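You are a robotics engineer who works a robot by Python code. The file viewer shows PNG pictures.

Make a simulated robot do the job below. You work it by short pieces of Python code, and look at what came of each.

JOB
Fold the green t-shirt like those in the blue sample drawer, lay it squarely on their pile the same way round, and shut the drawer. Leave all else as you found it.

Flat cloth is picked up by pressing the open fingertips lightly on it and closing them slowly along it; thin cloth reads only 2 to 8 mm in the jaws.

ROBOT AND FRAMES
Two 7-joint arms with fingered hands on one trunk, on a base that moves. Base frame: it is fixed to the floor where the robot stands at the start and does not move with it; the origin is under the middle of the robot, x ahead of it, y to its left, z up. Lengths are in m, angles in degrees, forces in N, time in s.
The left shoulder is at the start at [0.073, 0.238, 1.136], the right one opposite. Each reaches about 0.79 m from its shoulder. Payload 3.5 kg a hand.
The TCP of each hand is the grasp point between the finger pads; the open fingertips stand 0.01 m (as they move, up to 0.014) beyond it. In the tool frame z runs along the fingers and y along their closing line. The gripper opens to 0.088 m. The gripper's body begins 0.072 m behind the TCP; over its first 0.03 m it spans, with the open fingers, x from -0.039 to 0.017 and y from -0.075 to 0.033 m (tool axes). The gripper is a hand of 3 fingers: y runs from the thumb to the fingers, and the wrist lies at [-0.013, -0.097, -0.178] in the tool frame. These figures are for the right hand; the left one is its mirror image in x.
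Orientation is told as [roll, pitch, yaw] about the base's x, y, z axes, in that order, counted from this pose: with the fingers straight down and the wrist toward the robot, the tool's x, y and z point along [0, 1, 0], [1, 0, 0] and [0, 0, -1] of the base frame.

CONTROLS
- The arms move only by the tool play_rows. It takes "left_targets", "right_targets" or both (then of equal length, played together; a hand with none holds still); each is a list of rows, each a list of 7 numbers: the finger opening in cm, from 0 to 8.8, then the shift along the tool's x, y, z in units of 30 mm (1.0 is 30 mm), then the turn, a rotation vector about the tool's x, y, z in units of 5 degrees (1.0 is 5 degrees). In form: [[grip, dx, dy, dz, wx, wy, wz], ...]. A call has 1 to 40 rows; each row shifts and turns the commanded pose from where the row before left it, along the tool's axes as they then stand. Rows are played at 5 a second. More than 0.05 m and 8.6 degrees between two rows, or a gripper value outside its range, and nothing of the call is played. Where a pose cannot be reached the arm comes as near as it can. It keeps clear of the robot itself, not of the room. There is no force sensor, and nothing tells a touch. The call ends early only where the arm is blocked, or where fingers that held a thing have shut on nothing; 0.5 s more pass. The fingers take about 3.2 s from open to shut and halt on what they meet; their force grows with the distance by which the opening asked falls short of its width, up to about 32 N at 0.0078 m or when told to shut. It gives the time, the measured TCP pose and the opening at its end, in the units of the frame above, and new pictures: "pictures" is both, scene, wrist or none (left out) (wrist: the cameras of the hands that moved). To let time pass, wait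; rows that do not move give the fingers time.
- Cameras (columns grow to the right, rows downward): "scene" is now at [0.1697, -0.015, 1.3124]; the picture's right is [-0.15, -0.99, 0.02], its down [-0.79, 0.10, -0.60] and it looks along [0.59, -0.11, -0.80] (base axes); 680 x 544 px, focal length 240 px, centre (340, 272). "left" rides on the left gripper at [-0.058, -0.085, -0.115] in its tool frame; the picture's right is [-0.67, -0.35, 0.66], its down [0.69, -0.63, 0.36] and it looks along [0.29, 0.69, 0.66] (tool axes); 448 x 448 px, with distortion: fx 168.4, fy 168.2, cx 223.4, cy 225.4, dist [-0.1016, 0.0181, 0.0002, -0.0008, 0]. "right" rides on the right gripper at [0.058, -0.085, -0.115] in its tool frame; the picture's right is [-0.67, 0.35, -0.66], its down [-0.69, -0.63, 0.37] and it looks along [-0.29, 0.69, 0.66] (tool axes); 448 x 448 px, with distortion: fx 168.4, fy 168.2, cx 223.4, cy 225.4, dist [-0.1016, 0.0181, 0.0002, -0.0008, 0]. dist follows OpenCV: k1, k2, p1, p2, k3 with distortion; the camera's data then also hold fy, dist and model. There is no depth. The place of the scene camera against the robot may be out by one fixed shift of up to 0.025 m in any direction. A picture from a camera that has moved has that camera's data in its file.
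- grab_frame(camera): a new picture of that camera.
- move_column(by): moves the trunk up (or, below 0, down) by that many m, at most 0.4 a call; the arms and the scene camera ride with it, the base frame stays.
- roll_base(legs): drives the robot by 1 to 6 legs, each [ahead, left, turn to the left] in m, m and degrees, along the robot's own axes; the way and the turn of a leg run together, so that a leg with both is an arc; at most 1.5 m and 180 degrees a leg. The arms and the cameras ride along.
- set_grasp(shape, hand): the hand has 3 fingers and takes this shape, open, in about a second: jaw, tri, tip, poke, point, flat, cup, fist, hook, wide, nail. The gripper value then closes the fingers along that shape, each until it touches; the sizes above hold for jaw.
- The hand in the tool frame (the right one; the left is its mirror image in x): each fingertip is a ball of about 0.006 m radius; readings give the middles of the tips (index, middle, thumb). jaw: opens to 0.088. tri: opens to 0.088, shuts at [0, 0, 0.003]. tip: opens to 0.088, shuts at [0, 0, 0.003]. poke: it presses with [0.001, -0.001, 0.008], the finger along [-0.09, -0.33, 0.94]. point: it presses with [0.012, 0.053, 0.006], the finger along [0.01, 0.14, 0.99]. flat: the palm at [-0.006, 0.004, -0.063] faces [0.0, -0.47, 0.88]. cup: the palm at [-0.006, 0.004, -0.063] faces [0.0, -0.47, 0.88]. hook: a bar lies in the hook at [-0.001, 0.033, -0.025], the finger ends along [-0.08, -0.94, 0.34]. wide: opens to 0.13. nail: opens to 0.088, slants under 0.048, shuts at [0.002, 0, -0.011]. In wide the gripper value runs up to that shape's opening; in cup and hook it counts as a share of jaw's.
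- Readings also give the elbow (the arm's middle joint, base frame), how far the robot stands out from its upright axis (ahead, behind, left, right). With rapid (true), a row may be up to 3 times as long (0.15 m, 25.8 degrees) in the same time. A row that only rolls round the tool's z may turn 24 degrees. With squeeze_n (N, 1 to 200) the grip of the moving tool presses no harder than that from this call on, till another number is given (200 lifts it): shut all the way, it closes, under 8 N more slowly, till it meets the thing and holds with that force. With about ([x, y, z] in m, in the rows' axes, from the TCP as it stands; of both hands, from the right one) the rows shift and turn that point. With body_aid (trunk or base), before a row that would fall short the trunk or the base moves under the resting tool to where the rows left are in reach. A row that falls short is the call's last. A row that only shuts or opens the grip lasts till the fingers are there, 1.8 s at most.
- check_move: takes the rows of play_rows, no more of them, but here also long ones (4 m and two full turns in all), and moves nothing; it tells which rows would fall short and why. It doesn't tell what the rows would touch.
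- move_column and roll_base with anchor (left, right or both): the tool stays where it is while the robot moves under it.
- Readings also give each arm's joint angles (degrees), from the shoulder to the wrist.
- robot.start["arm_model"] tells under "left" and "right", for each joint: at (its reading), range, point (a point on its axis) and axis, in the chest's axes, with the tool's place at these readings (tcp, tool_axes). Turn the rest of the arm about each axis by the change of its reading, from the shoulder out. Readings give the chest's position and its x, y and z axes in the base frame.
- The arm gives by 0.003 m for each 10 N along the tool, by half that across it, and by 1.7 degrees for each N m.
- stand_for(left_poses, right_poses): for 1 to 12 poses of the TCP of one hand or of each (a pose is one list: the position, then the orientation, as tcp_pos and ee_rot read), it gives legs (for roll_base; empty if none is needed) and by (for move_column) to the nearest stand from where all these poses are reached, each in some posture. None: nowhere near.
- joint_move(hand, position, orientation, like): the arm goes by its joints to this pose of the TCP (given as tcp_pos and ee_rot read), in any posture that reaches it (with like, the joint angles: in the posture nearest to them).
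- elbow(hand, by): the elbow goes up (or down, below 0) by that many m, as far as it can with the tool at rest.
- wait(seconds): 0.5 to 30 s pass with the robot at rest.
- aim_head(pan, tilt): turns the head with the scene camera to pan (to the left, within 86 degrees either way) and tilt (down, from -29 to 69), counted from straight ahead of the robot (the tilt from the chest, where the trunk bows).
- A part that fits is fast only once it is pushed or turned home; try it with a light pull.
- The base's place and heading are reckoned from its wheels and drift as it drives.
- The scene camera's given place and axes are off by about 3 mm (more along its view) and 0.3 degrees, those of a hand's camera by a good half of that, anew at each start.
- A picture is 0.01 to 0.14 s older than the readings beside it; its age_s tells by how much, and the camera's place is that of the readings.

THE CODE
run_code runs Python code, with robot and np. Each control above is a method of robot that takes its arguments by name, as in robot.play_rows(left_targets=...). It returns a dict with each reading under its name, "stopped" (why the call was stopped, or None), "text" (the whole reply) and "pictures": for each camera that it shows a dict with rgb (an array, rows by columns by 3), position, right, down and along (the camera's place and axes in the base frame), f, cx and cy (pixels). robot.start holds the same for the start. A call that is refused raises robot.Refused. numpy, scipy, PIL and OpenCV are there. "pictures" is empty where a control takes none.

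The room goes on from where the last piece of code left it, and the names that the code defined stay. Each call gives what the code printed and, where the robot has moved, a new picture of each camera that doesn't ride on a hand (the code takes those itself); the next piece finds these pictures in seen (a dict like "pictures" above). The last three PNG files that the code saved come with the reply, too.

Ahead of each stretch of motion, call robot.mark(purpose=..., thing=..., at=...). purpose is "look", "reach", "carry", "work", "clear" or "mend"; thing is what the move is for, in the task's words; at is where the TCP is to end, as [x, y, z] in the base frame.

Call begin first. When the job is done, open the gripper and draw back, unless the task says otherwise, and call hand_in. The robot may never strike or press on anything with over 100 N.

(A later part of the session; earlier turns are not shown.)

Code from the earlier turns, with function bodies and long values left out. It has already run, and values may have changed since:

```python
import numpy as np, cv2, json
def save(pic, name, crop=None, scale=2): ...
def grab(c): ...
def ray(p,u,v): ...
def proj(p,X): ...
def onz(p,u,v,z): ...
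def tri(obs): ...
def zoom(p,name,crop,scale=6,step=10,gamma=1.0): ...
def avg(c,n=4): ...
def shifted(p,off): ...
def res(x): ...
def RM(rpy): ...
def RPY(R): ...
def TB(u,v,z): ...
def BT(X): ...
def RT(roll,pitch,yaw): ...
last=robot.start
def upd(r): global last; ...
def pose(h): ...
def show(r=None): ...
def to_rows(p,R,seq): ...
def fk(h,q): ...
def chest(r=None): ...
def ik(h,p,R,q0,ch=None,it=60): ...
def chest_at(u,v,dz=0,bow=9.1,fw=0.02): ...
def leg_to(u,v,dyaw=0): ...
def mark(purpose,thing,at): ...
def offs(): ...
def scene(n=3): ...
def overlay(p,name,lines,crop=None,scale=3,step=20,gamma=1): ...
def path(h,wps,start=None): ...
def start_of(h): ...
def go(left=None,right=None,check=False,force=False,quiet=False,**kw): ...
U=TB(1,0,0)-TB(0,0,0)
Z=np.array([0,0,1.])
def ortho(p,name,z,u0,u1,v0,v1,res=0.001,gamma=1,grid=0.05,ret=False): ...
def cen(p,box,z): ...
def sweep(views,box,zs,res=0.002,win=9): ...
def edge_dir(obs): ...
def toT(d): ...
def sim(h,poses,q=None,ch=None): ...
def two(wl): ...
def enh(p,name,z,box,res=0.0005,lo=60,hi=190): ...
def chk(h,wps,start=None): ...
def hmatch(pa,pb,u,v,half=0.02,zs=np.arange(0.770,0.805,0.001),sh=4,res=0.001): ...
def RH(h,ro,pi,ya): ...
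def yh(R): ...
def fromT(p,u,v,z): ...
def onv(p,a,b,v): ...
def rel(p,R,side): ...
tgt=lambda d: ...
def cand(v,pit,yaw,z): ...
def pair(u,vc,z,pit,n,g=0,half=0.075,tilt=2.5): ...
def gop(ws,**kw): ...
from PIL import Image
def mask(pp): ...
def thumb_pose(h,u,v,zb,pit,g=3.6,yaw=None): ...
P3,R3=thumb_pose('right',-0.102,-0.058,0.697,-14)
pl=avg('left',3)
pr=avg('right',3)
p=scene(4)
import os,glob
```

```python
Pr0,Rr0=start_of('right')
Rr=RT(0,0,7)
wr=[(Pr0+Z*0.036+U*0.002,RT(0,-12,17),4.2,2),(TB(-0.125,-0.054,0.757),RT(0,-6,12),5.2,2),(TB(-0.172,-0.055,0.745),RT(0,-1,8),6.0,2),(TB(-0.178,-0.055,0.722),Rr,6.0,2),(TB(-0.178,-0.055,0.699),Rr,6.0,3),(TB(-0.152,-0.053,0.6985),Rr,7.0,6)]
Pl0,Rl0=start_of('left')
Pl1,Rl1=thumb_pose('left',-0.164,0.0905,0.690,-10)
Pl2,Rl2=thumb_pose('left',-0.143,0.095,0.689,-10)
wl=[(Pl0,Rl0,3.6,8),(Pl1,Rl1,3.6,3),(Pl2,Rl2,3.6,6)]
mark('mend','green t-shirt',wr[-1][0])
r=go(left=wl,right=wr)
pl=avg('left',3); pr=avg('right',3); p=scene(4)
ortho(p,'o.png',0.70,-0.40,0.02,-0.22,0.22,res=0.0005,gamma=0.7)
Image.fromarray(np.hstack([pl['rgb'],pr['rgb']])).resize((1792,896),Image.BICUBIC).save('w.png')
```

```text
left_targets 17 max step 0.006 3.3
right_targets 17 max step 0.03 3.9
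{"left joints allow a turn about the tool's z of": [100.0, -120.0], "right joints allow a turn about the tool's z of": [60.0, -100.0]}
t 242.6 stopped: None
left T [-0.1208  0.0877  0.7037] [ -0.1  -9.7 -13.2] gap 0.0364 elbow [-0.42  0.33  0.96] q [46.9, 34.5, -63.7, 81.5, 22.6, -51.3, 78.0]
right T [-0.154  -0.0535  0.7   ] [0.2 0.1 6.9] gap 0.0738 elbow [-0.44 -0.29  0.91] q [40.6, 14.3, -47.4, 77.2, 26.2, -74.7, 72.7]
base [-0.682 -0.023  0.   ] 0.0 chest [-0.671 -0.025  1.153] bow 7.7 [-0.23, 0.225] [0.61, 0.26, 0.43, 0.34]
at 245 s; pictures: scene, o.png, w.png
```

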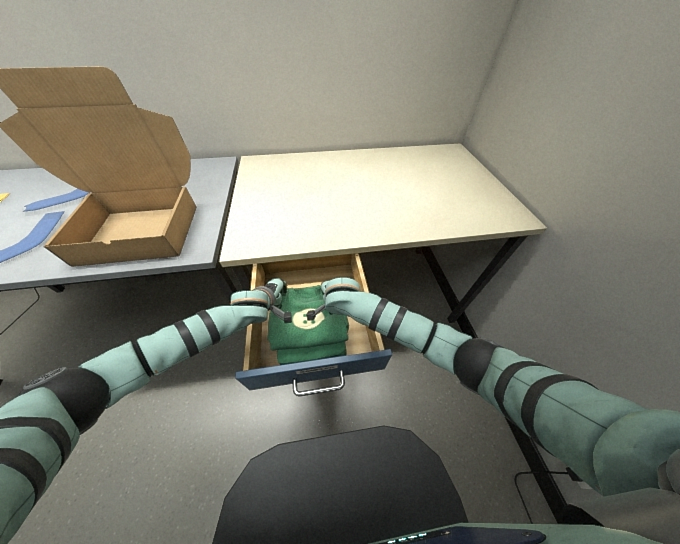

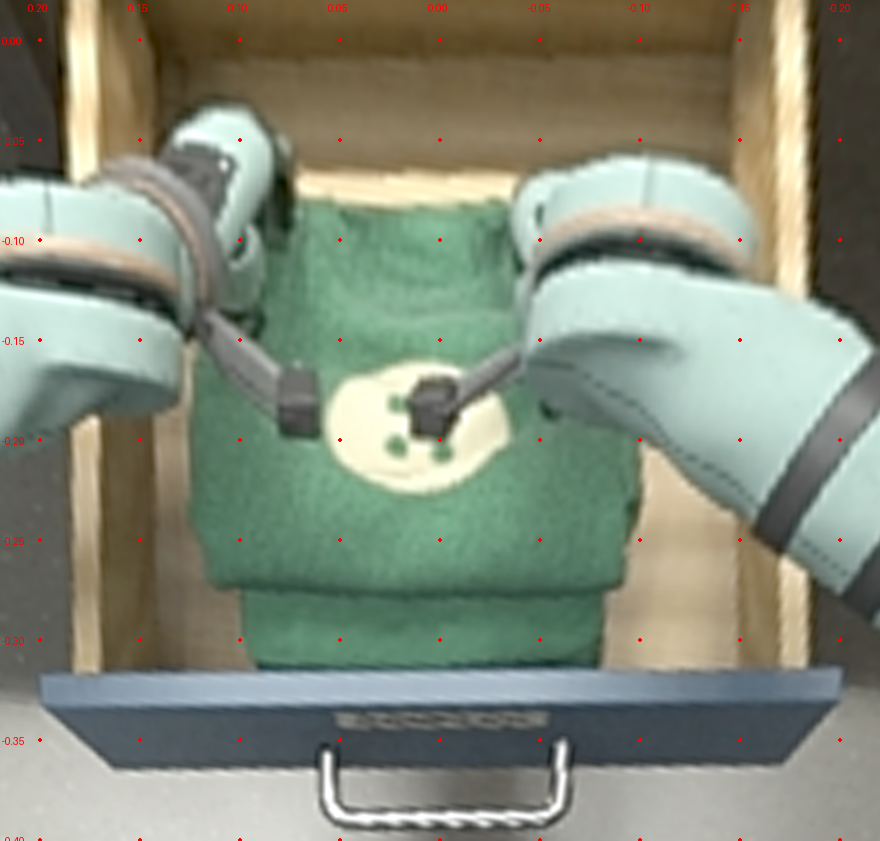

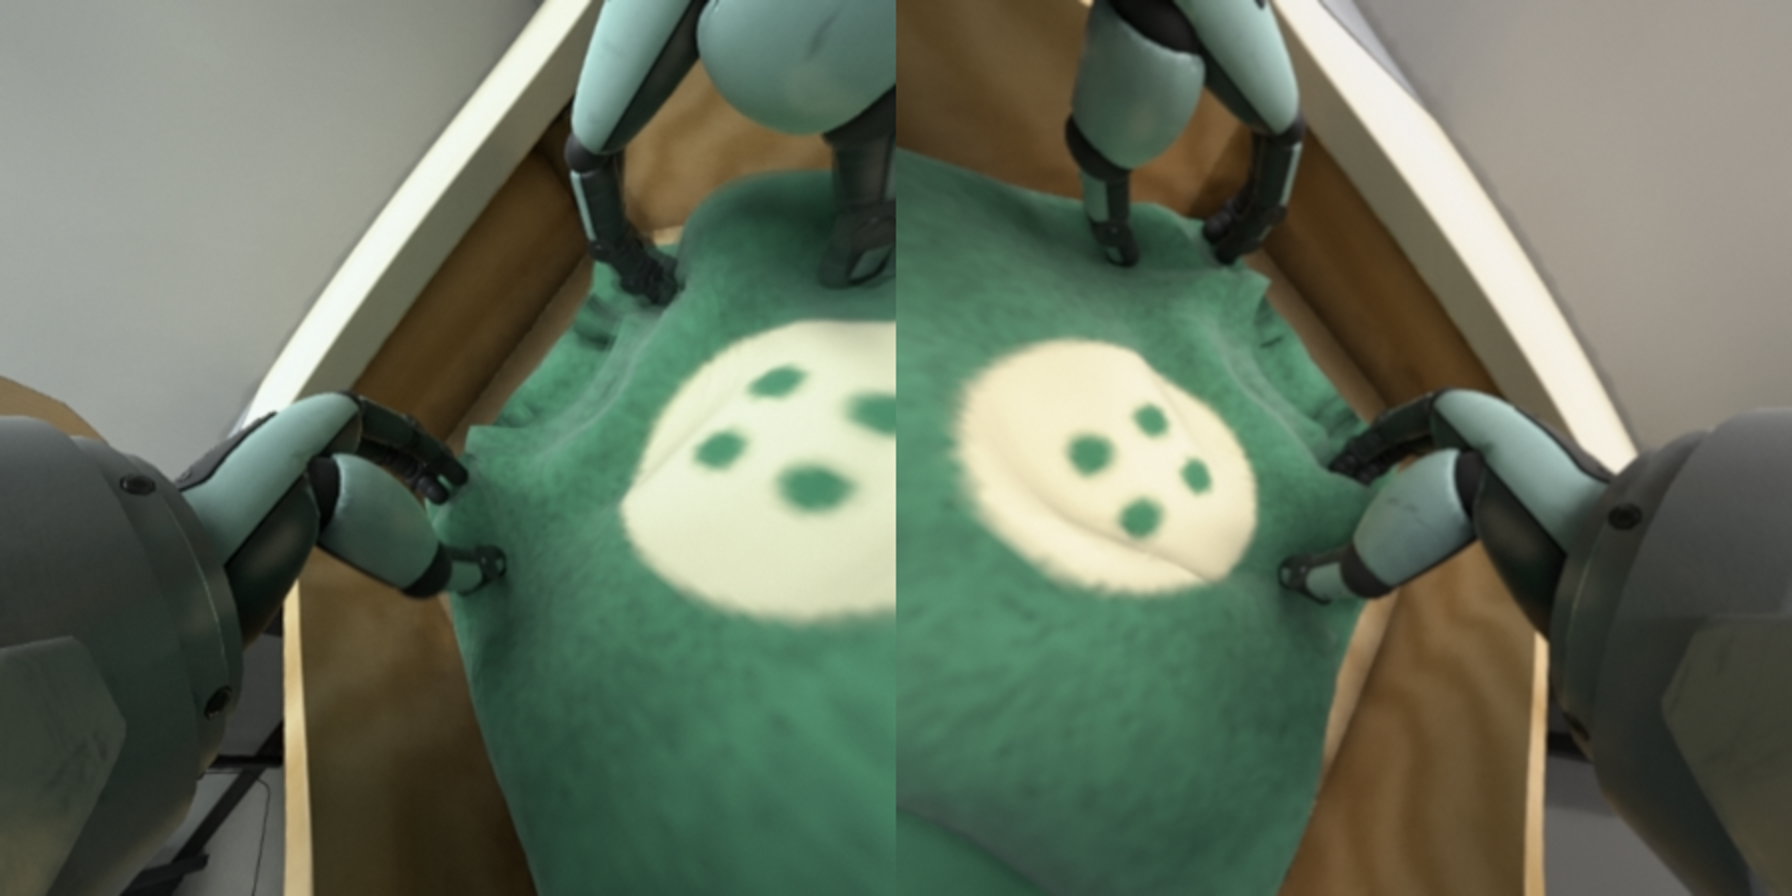

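```python
zoom(pr,'r.png',(0,60,300,448),scale=3,step=20,gamma=0.7)
zoom(p,'s.png',(255,270,375,380),scale=8,step=10,gamma=0.7)
zoom(pl,'l.png',(160,60,448,448),scale=3,step=20,gamma=0.7)
```

```text
at 245 s; pictures: r.png, s.png, l.png
```

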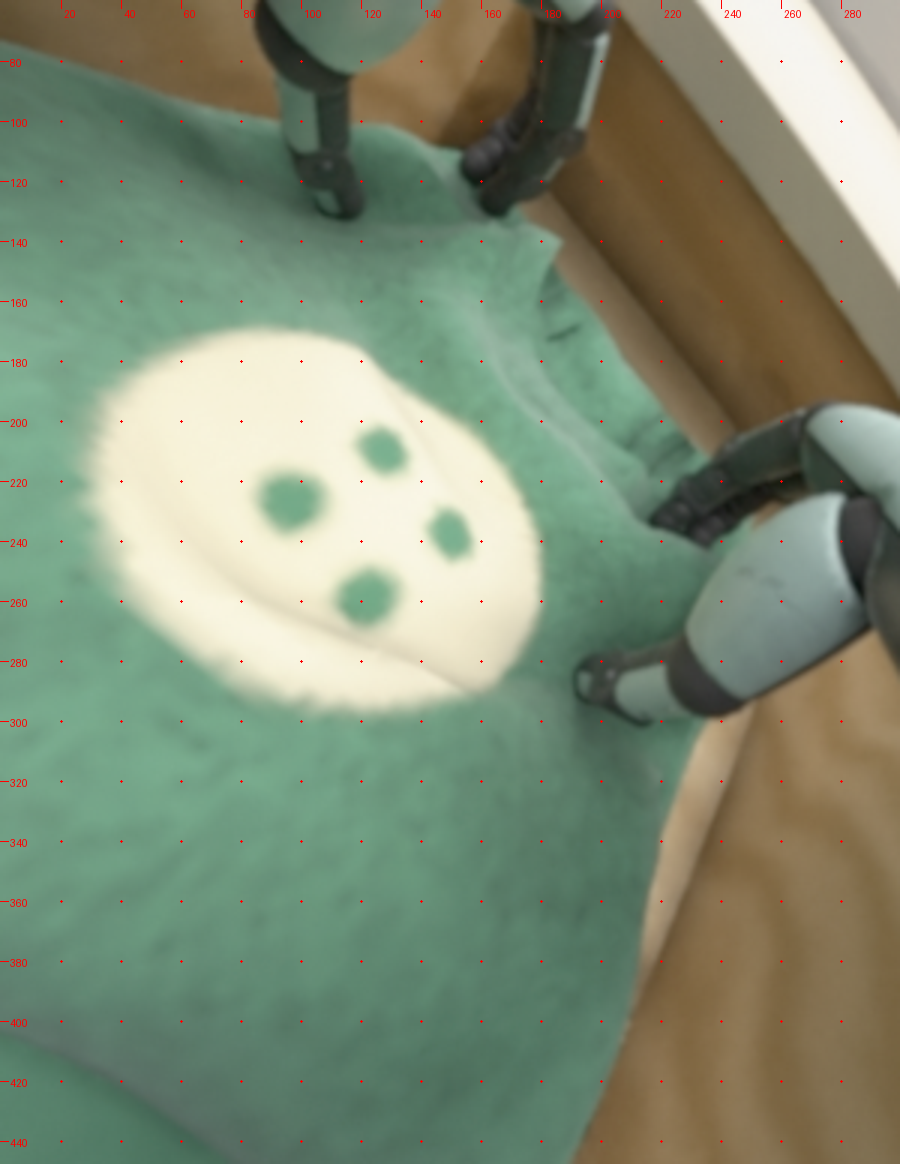

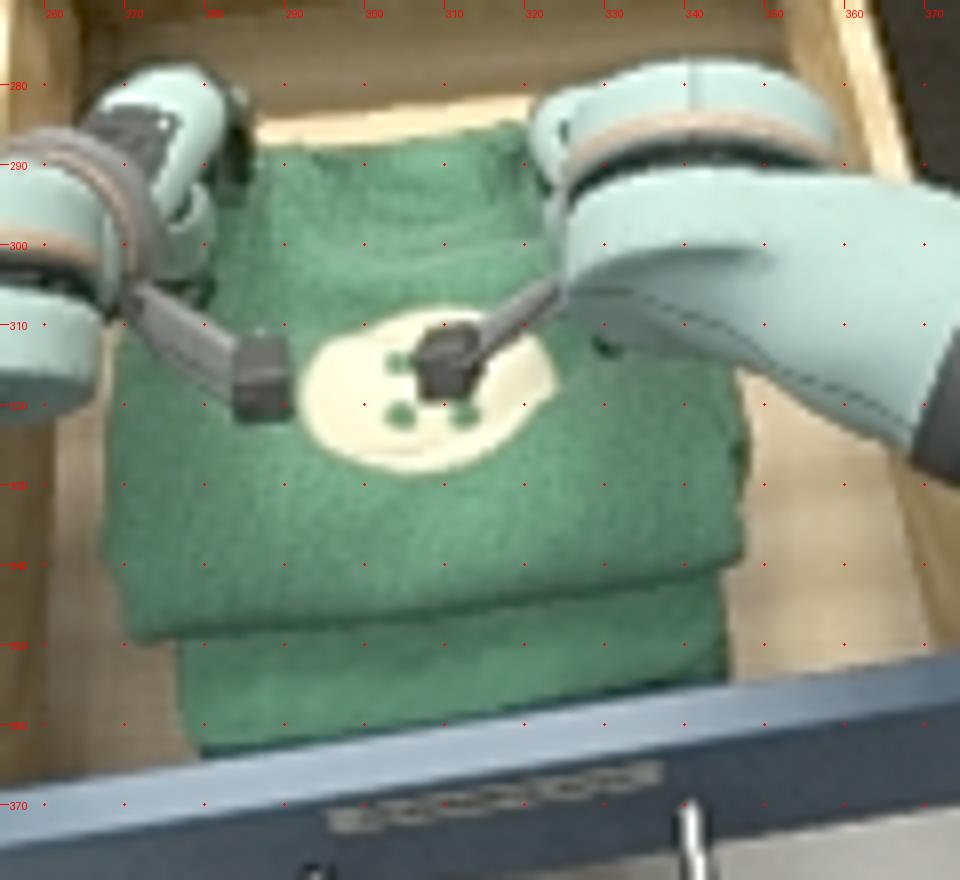

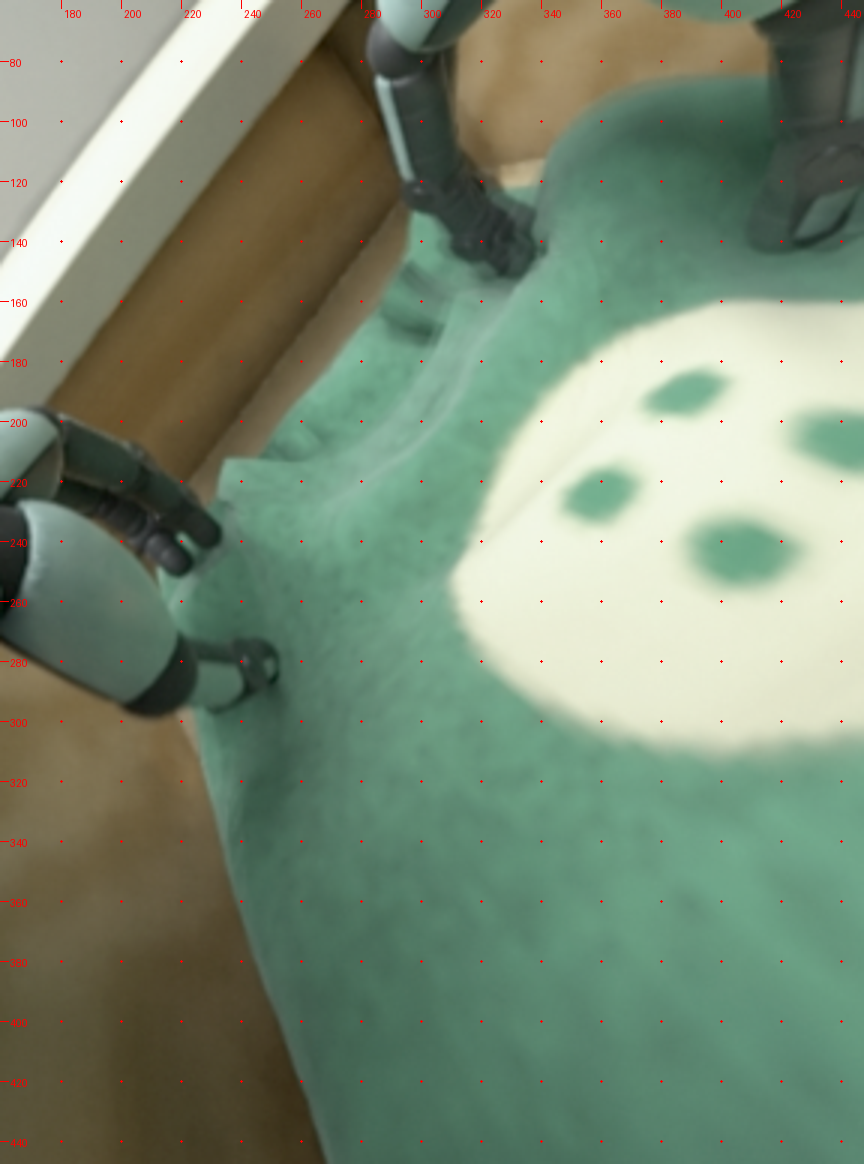

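```python
for n,obs in [('far L',[(pl,359,224),(pr,127,209.5)]),('far R',[(pl,388,190.5),(pr,149.5,238)]),('near L',[(p,304.5,321.3),(pl,407,243.5),(pr,96,227)]),('near R',[(p,312.7,321),(pl,443,206),(pr,122,259)]),('L neck',[(pl,234,213),(pr,186,140)])]:
    X,e=tri(obs);print(n,BT(X).round(4),e)
for z in (0.68,0.69,0.70,0.71):
    print(z,'fold scene',BT(onz(p,305,346,z)).round(3),'right cam',BT(onz(pr,5,404,z)).round(3),BT(onz(pr,70,445,z)).round(3),'| hem',BT(onz(p,305,287,z)).round(3),BT(onz(pl,268,187,z)).round(3),BT(onz(pr,213,187,z)).round(3))
for h in ('left','right'):
    P,R=pose(h);print(h,[BT(P+R@np.array(t)).round(4) for t in last[h+'_fingertips']])
```

```text
far L [-0.1899  0.0193  0.7103] [0.001, 0.001]
far R [-0.1914 -0.0037  0.7097] [0.001, 0.001]
near L [-0.2113  0.0204  0.7137] [0.0018, 0.0019, 0.0013]
near R [-0.2122 -0.0018  0.7109] [0.0018, 0.0021, 0.0012]
L neck [-0.0811  0.0545  0.7057] [0.0001, 0.0001]
0.68 fold scene [-0.267  0.026  0.68 ] right cam [-0.281 -0.019  0.68 ] [-0.282 -0.055  0.68 ] | hem [-0.068  0.015  0.68 ] [-0.067  0.005  0.68 ] [-0.062 -0.003  0.68 ]
0.69 fold scene [-0.271  0.026  0.69 ] right cam [-0.278 -0.018  0.69 ] [-0.279 -0.051  0.69 ] | hem [-0.076  0.015  0.69 ] [-0.08   0.009  0.69 ] [-0.076 -0.003  0.69 ]
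0.7 fold scene [-0.275  0.025  0.7  ] right cam [-0.275 -0.017  0.7  ] [-0.276 -0.048  0.7  ] | hem [-0.083  0.014  0.7  ] [-0.094  0.013  0.7  ] [-0.089 -0.004  0.7  ]
0.71 fold scene [-0.279  0.024  0.71 ] right cam [-0.272 -0.016  0.71 ] [-0.274 -0.044  0.71 ] | hem [-0.09   0.013  0.71 ] [-0.107  0.017  0.71 ] [-0.102 -0.004  0.71 ]
left [array([-0.0989,  0.0768,  0.7053]), array([-0.0952,  0.0904,  0.7048]), array([-0.1445,  0.0914,  0.6974])]
right [array([-0.1144, -0.044 ,  0.6967]), array([-0.1075, -0.0583,  0.696 ]), array([-0.1976, -0.058 ,  0.698 ])]
at 245 s; pictures: none, as the robot has not moved
```

```python
Pr0,Rr0=start_of('right');Pl0,Rl0=start_of('left')
hv=pair(-0.244,0.010,0.748,5,3,g=2.0,half=0.066,tilt=1)
wl=[(Pl0+Z*0.02,Rl0,3.6,2),(Pl0+Z*0.052-U*0.008,RT(0,-7,-14),3.4,2),(TB(-0.19,0.080,0.764),RT(0,0,-15),2.6,2),hv[0]]
wr=[(Pr0+Z*0.02,Rr0,7.2,2),(Pr0+Z*0.052-U*0.005,RT(0,0,9),6.2,2),(TB(-0.20,-0.055,0.764),RT(0,2,14),4.2,2),hv[1]]
mark('mend','green t-shirt',(hv[0][0]+hv[1][0])/2)
r=go(left=wl,right=wr)
pl=avg('left',3); pr=avg('right',3); p=scene(4)
ortho(p,'o.png',0.70,-0.40,0.02,-0.22,0.22,res=0.0005,gamma=0.7)
Image.fromarray(np.hstack([pl['rgb'],pr['rgb']])).resize((1792,896),Image.BICUBIC).save('w.png')
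```

```text
left_targets 9 max step 0.036 3.5
right_targets 9 max step 0.025 2.7
{"left joints allow a turn about the tool's z of": [250.0, -70.0], "right joints allow a turn about the tool's z of": [50.0, -250.0]}
t 247.3 stopped: None
left T [-0.2453  0.0733  0.7479] [  0.1   5.1 -15. ] gap 0.0212 elbow [-0.43  0.37  0.98] q [46.1, 42.5, -65.9, 110.5, 46.2, -82.4, 87.8]
right T [-0.2439 -0.0572  0.7482] [ 0.1  5.1 17.1] gap 0.023 elbow [-0.48 -0.33  0.89] q [32.2, 20.1, -46.4, 104.0, 39.3, -95.2, 70.8]
base [-0.682 -0.022  0.   ] 0.0 chest [-0.669 -0.025  1.153] bow 7.9 [-0.23, 0.225] [0.49, 0.26, 0.46, 0.37]
at 247 s; pictures: scene, o.png, w.png
```

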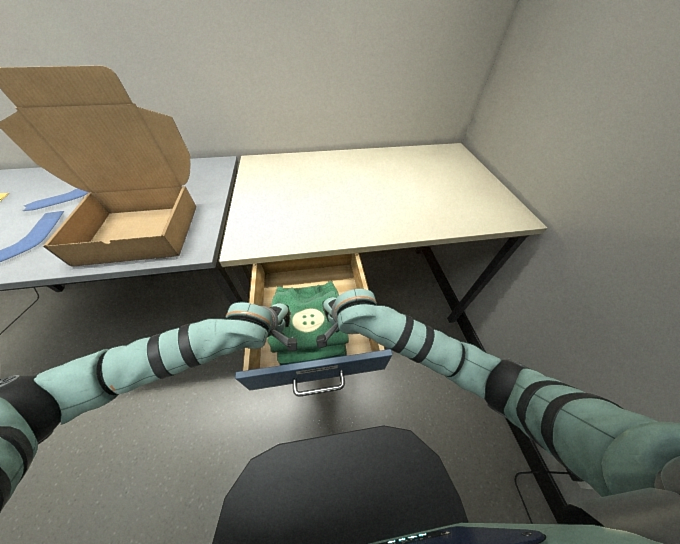

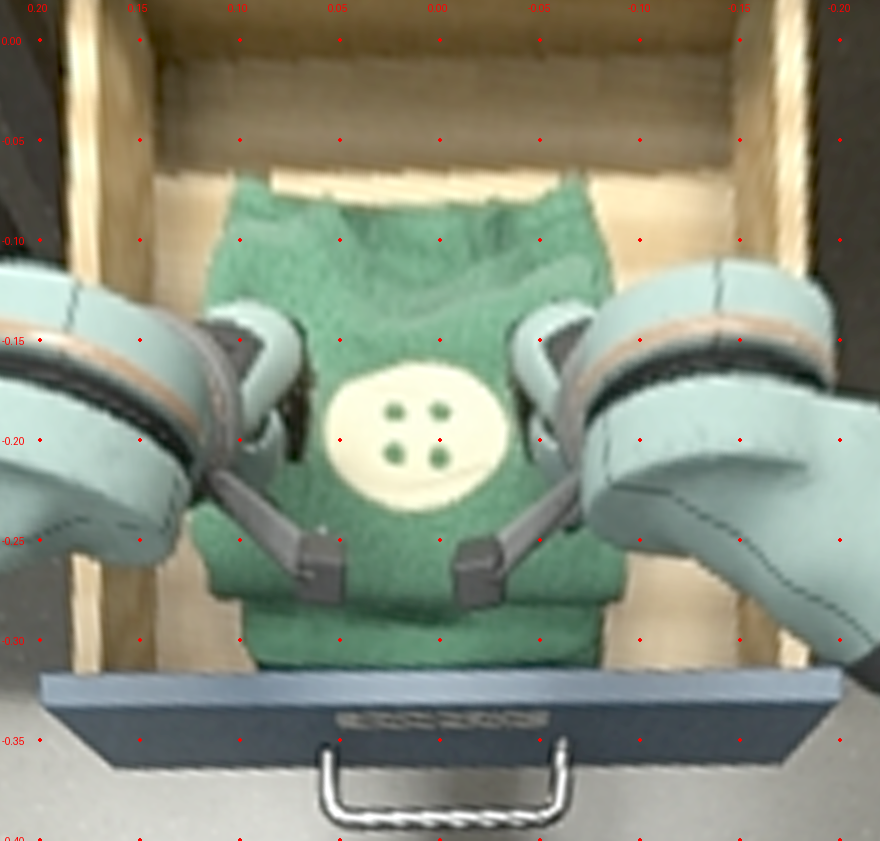

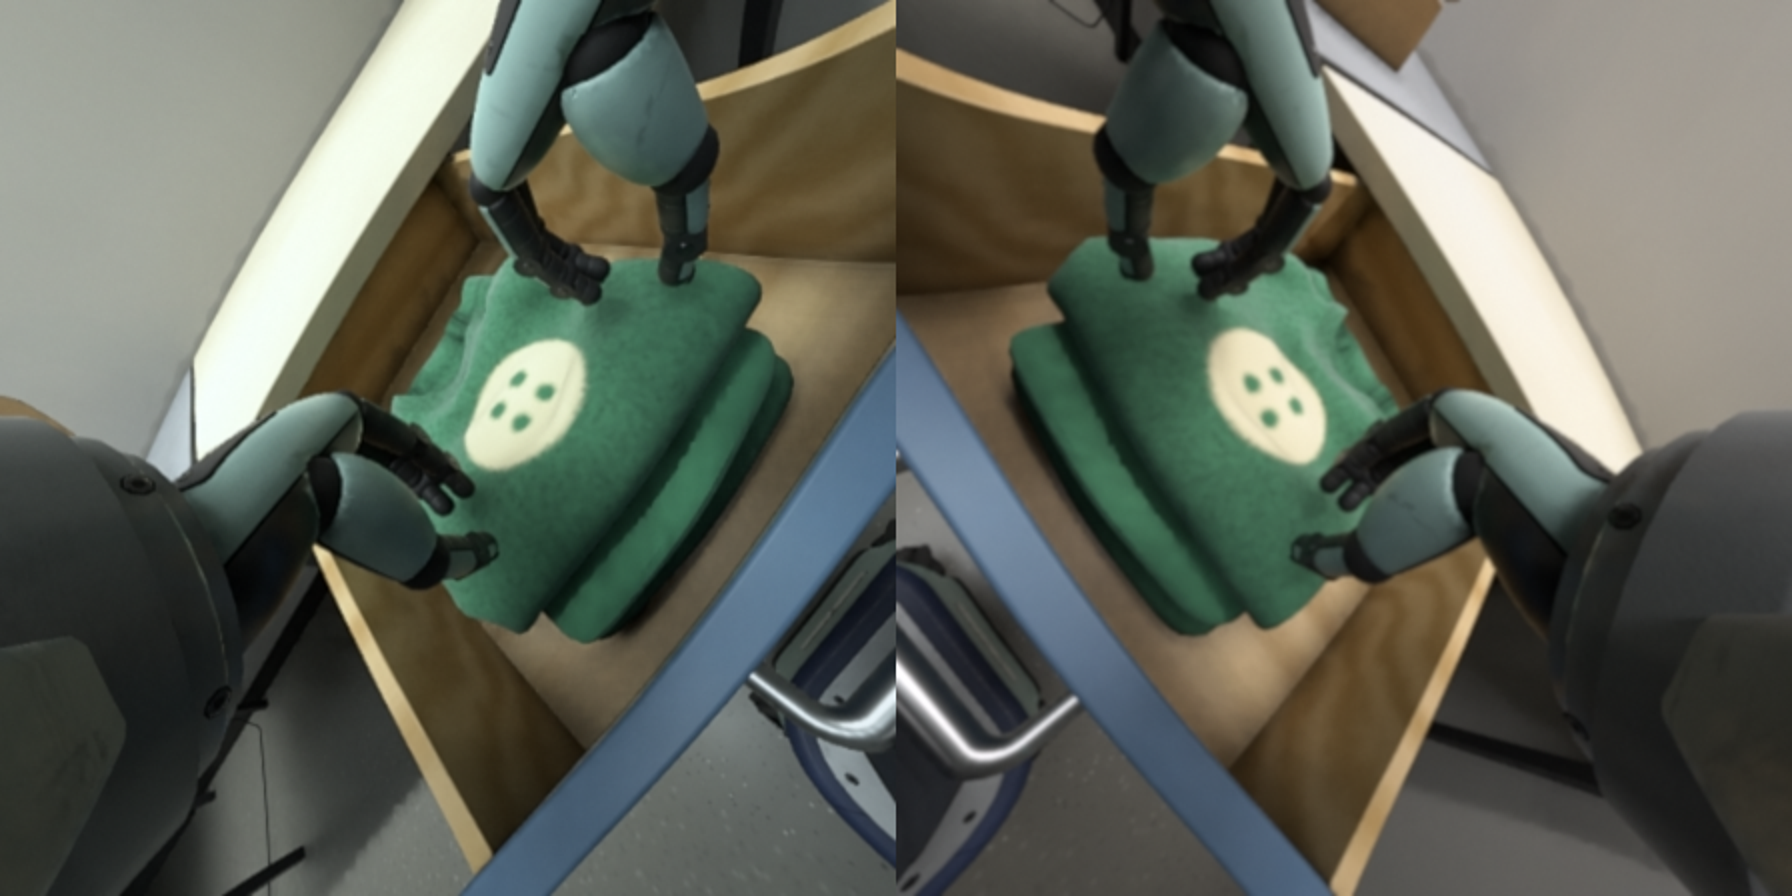

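```python
D1=[pair(-0.243,0.010,0.720,5,2,g=2.0,half=0.066,tilt=1),pair(-0.243,0.010,0.702,5,3,g=2.0,half=0.066,tilt=1),pair(-0.266,0.009,0.7015,5,5,g=2.0,half=0.066,tilt=1)]
mark('mend','green t-shirt',(D1[-1][0][0]+D1[-1][1][0])/2)
r=gop(D1)
pl=avg('left',3); pr=avg('right',3); p=scene(4)
ortho(p,'o.png',0.70,-0.40,0.02,-0.22,0.22,res=0.0005,gamma=0.7)
Image.fromarray(np.hstack([pl['rgb'],pr['rgb']])).resize((1792,896),Image.BICUBIC).save('w.png')
```

```text
left_targets 10 max step 0.016 0.0
right_targets 10 max step 0.016 0.0
{"left joints allow a turn about the tool's z of": [50.0, -70.0], "right joints allow a turn about the tool's z of": [50.0, -250.0]}
t 249.8 stopped: None
left T [-0.2657  0.0728  0.7033] [  0.1   4.9 -15. ] gap 0.0205 elbow [-0.45  0.37  0.96] q [41.5, 40.4, -68.9, 107.2, 37.4, -77.5, 88.2]
right T [-0.2652 -0.0576  0.7032] [ 0.2  5.  17. ] gap 0.0209 elbow [-0.5  -0.34  0.88] q [28.5, 20.7, -50.7, 100.9, 31.7, -86.6, 70.5]
base [-0.682 -0.022  0.   ] 0.0 chest [-0.669 -0.025  1.153] bow 7.8 [-0.23, 0.225] [0.47, 0.26, 0.45, 0.38]
at 250 s; pictures: scene, o.png, w.png
```

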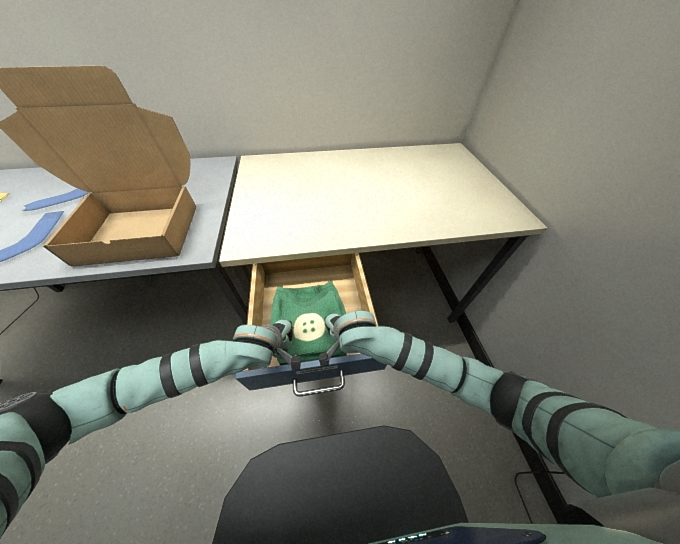

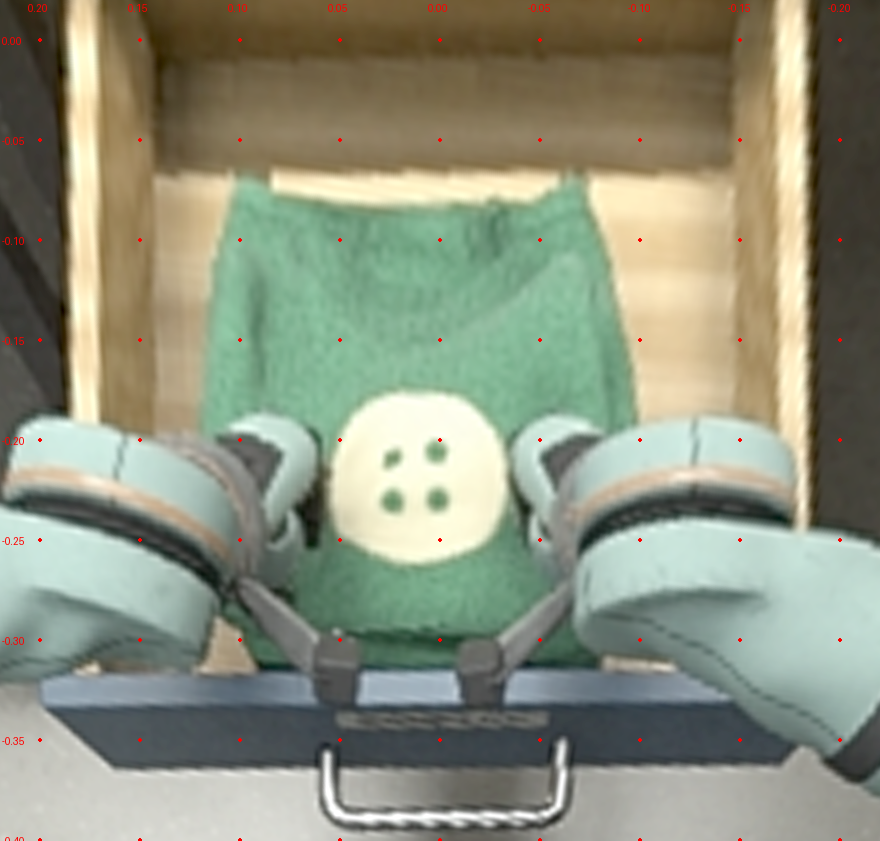

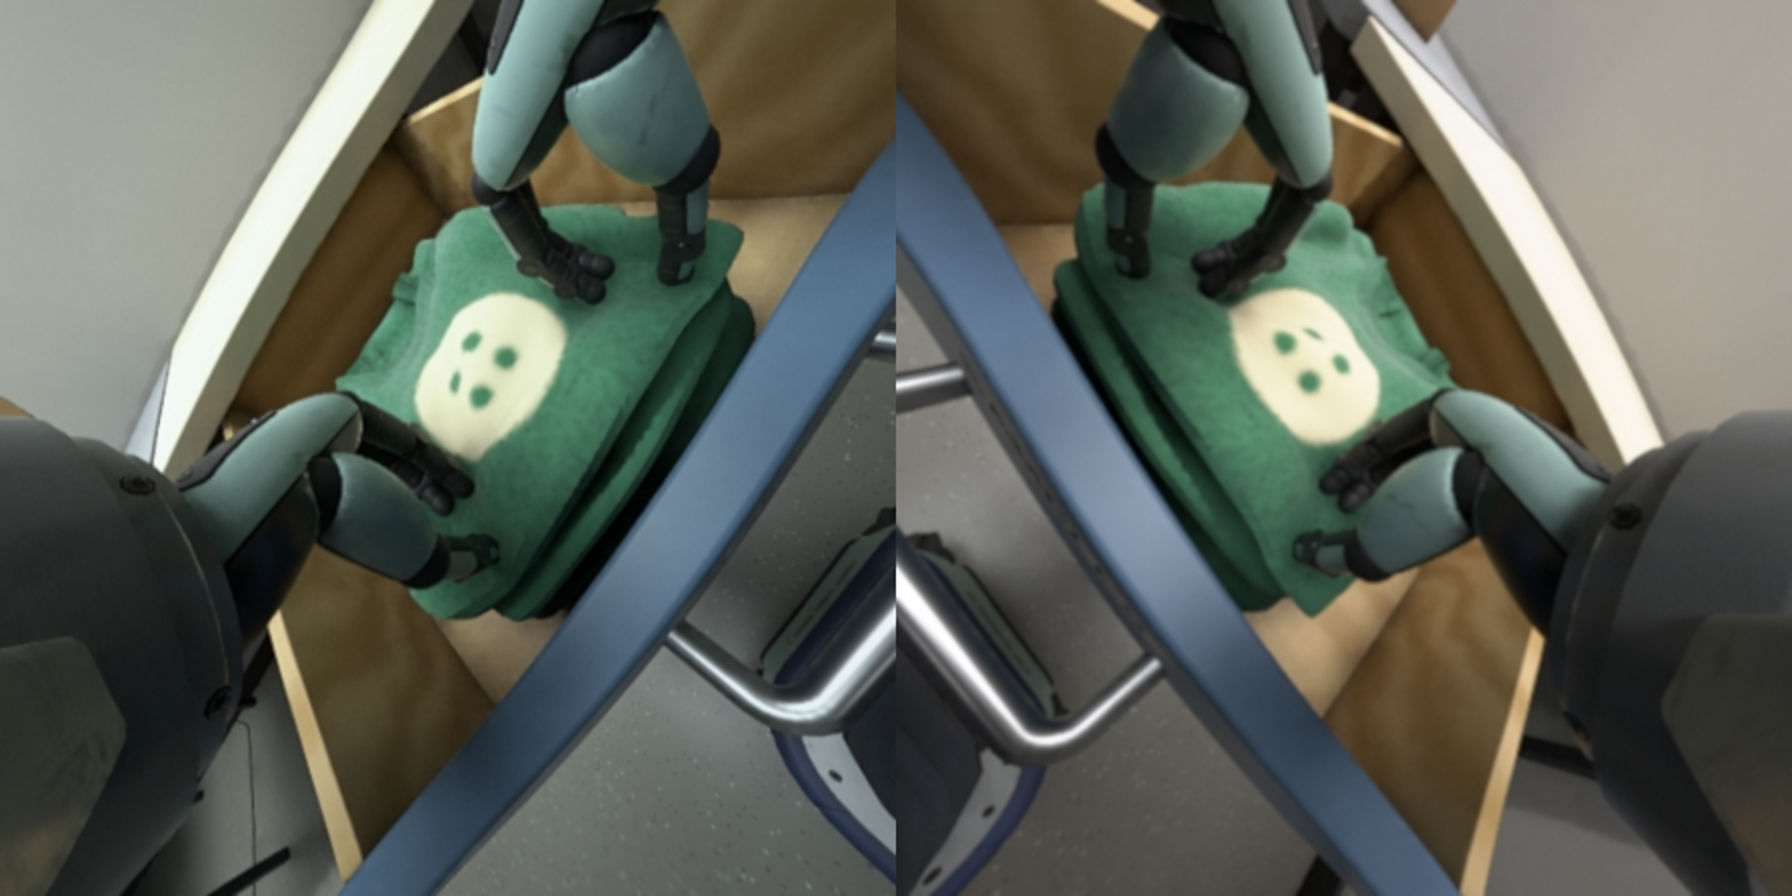

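```python
D2=[pair(-0.275,0.009,0.7015,6,3,g=2.0,half=0.066,tilt=1),pair(-0.2745,0.009,0.720,6,2,g=2.0,half=0.066,tilt=1),pair(-0.272,0.009,0.775,5,2,g=2.0,half=0.070,tilt=1)]
mark('work','green t-shirt',(D2[0][0][0]+D2[0][1][0])/2)
r=gop(D2)
pl=avg('left',3); pr=avg('right',3); p=scene(4)
ortho(p,'o.png',0.70,-0.40,0.02,-0.22,0.22,res=0.0005,gamma=0.7)
Image.fromarray(np.hstack([pl['rgb'],pr['rgb']])).resize((1792,896),Image.BICUBIC).save('w.png')
```

```text
left_targets 7 max step 0.033 0.5
right_targets 7 max step 0.033 0.5
{"left joints allow a turn about the tool's z of": [290.0, -70.0], "right joints allow a turn about the tool's z of": [50.0, -300.0]}
t 252.2 stopped: None
left T [-0.273   0.0763  0.7755] [ -0.1   5.3 -15. ] gap 0.0194 elbow [-0.44  0.38  0.98] q [44.5, 44.9, -63.9, 119.6, 49.6, -90.5, 92.2]
right T [-0.2715 -0.062   0.775 ] [-0.1  5.2 17.1] gap 0.0194 elbow [-0.49 -0.33  0.89] q [29.0, 20.1, -44.9, 113.1, 42.0, -104.9, 74.3]
base [-0.682 -0.023  0.   ] 0.0 chest [-0.669 -0.025  1.154] bow 7.8 [-0.23, 0.225] [0.46, 0.26, 0.47, 0.38]
at 252 s; pictures: scene, o.png, w.png
```

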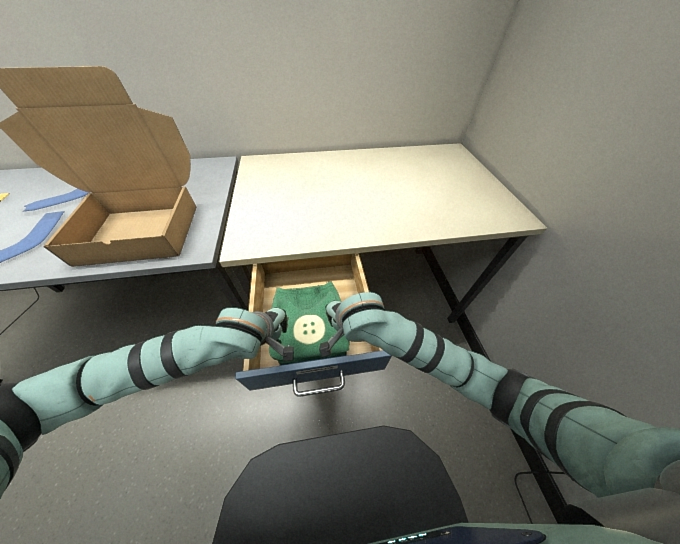

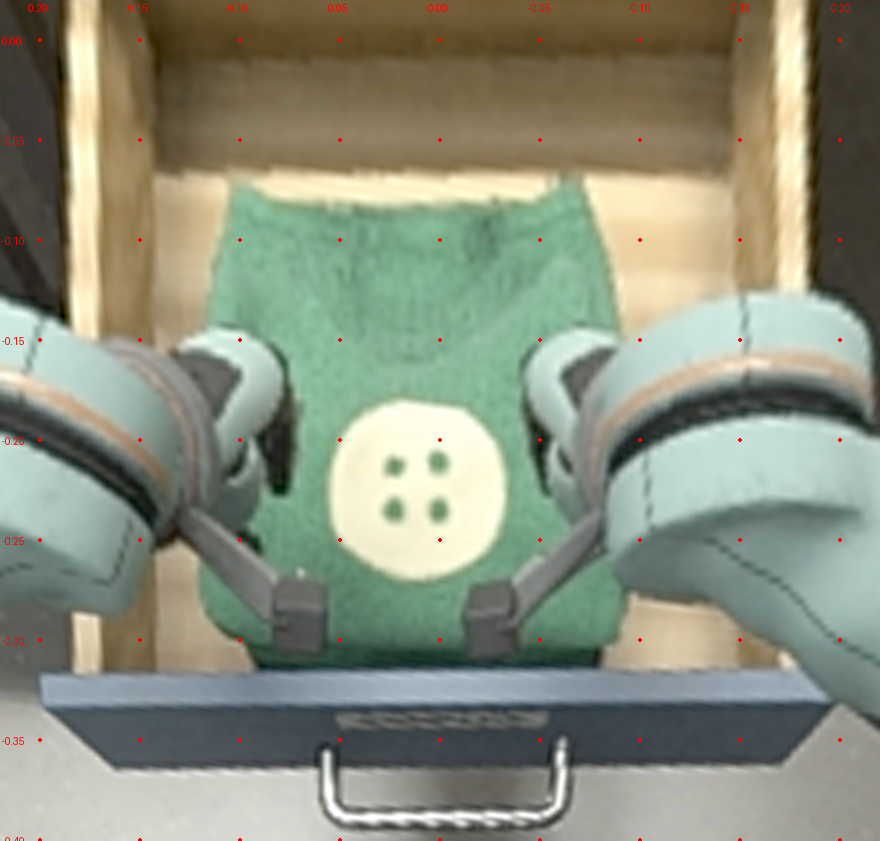

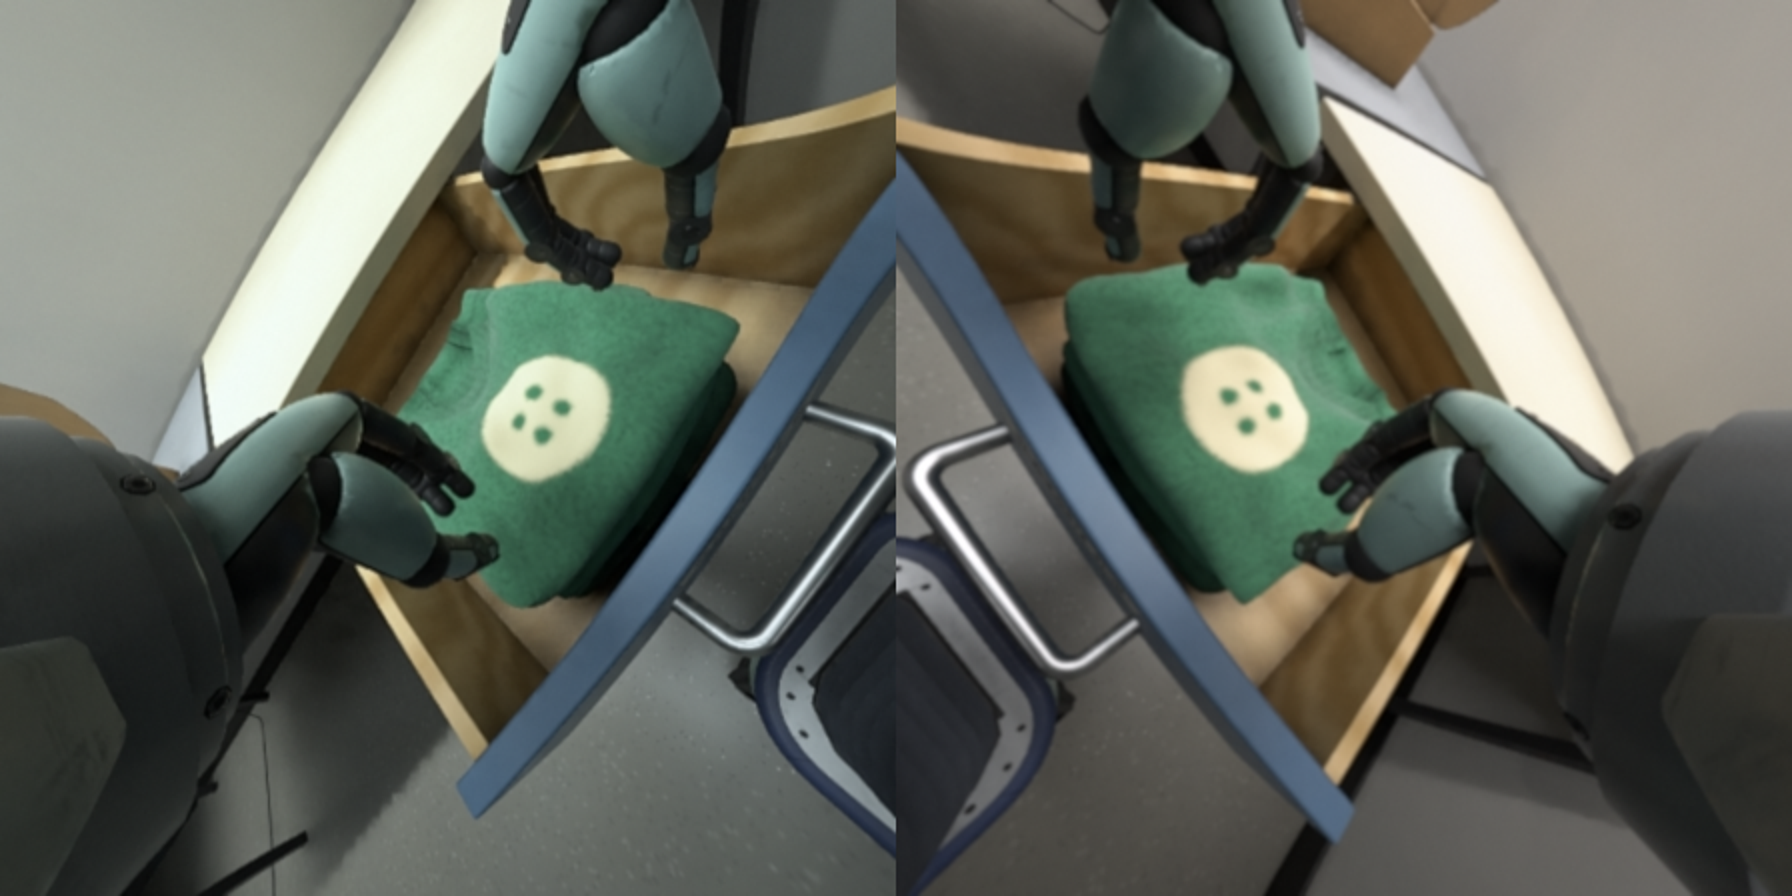

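```python
pl=avg('left',6); pr=avg('right',6); p=scene(8)
def enh2(a,lo,hi,g=1): return (255*np.clip((a.astype(float)-lo)/(hi-lo),0,1)**g).astype(np.uint8)
zoom(dict(pl,rgb=enh2(pl['rgb'],20,170)),'l.png',(185,125,385,315),scale=5,step=20)
zoom(dict(pr,rgb=enh2(pr['rgb'],20,170)),'r.png',(70,120,270,310),scale=5,step=20)
zoom(dict(p,rgb=enh2(p['rgb'],20,190)),'s.png',(260,270,360,370),scale=10,step=10)
```

```text
at 252 s; pictures: l.png, r.png, s.png
```

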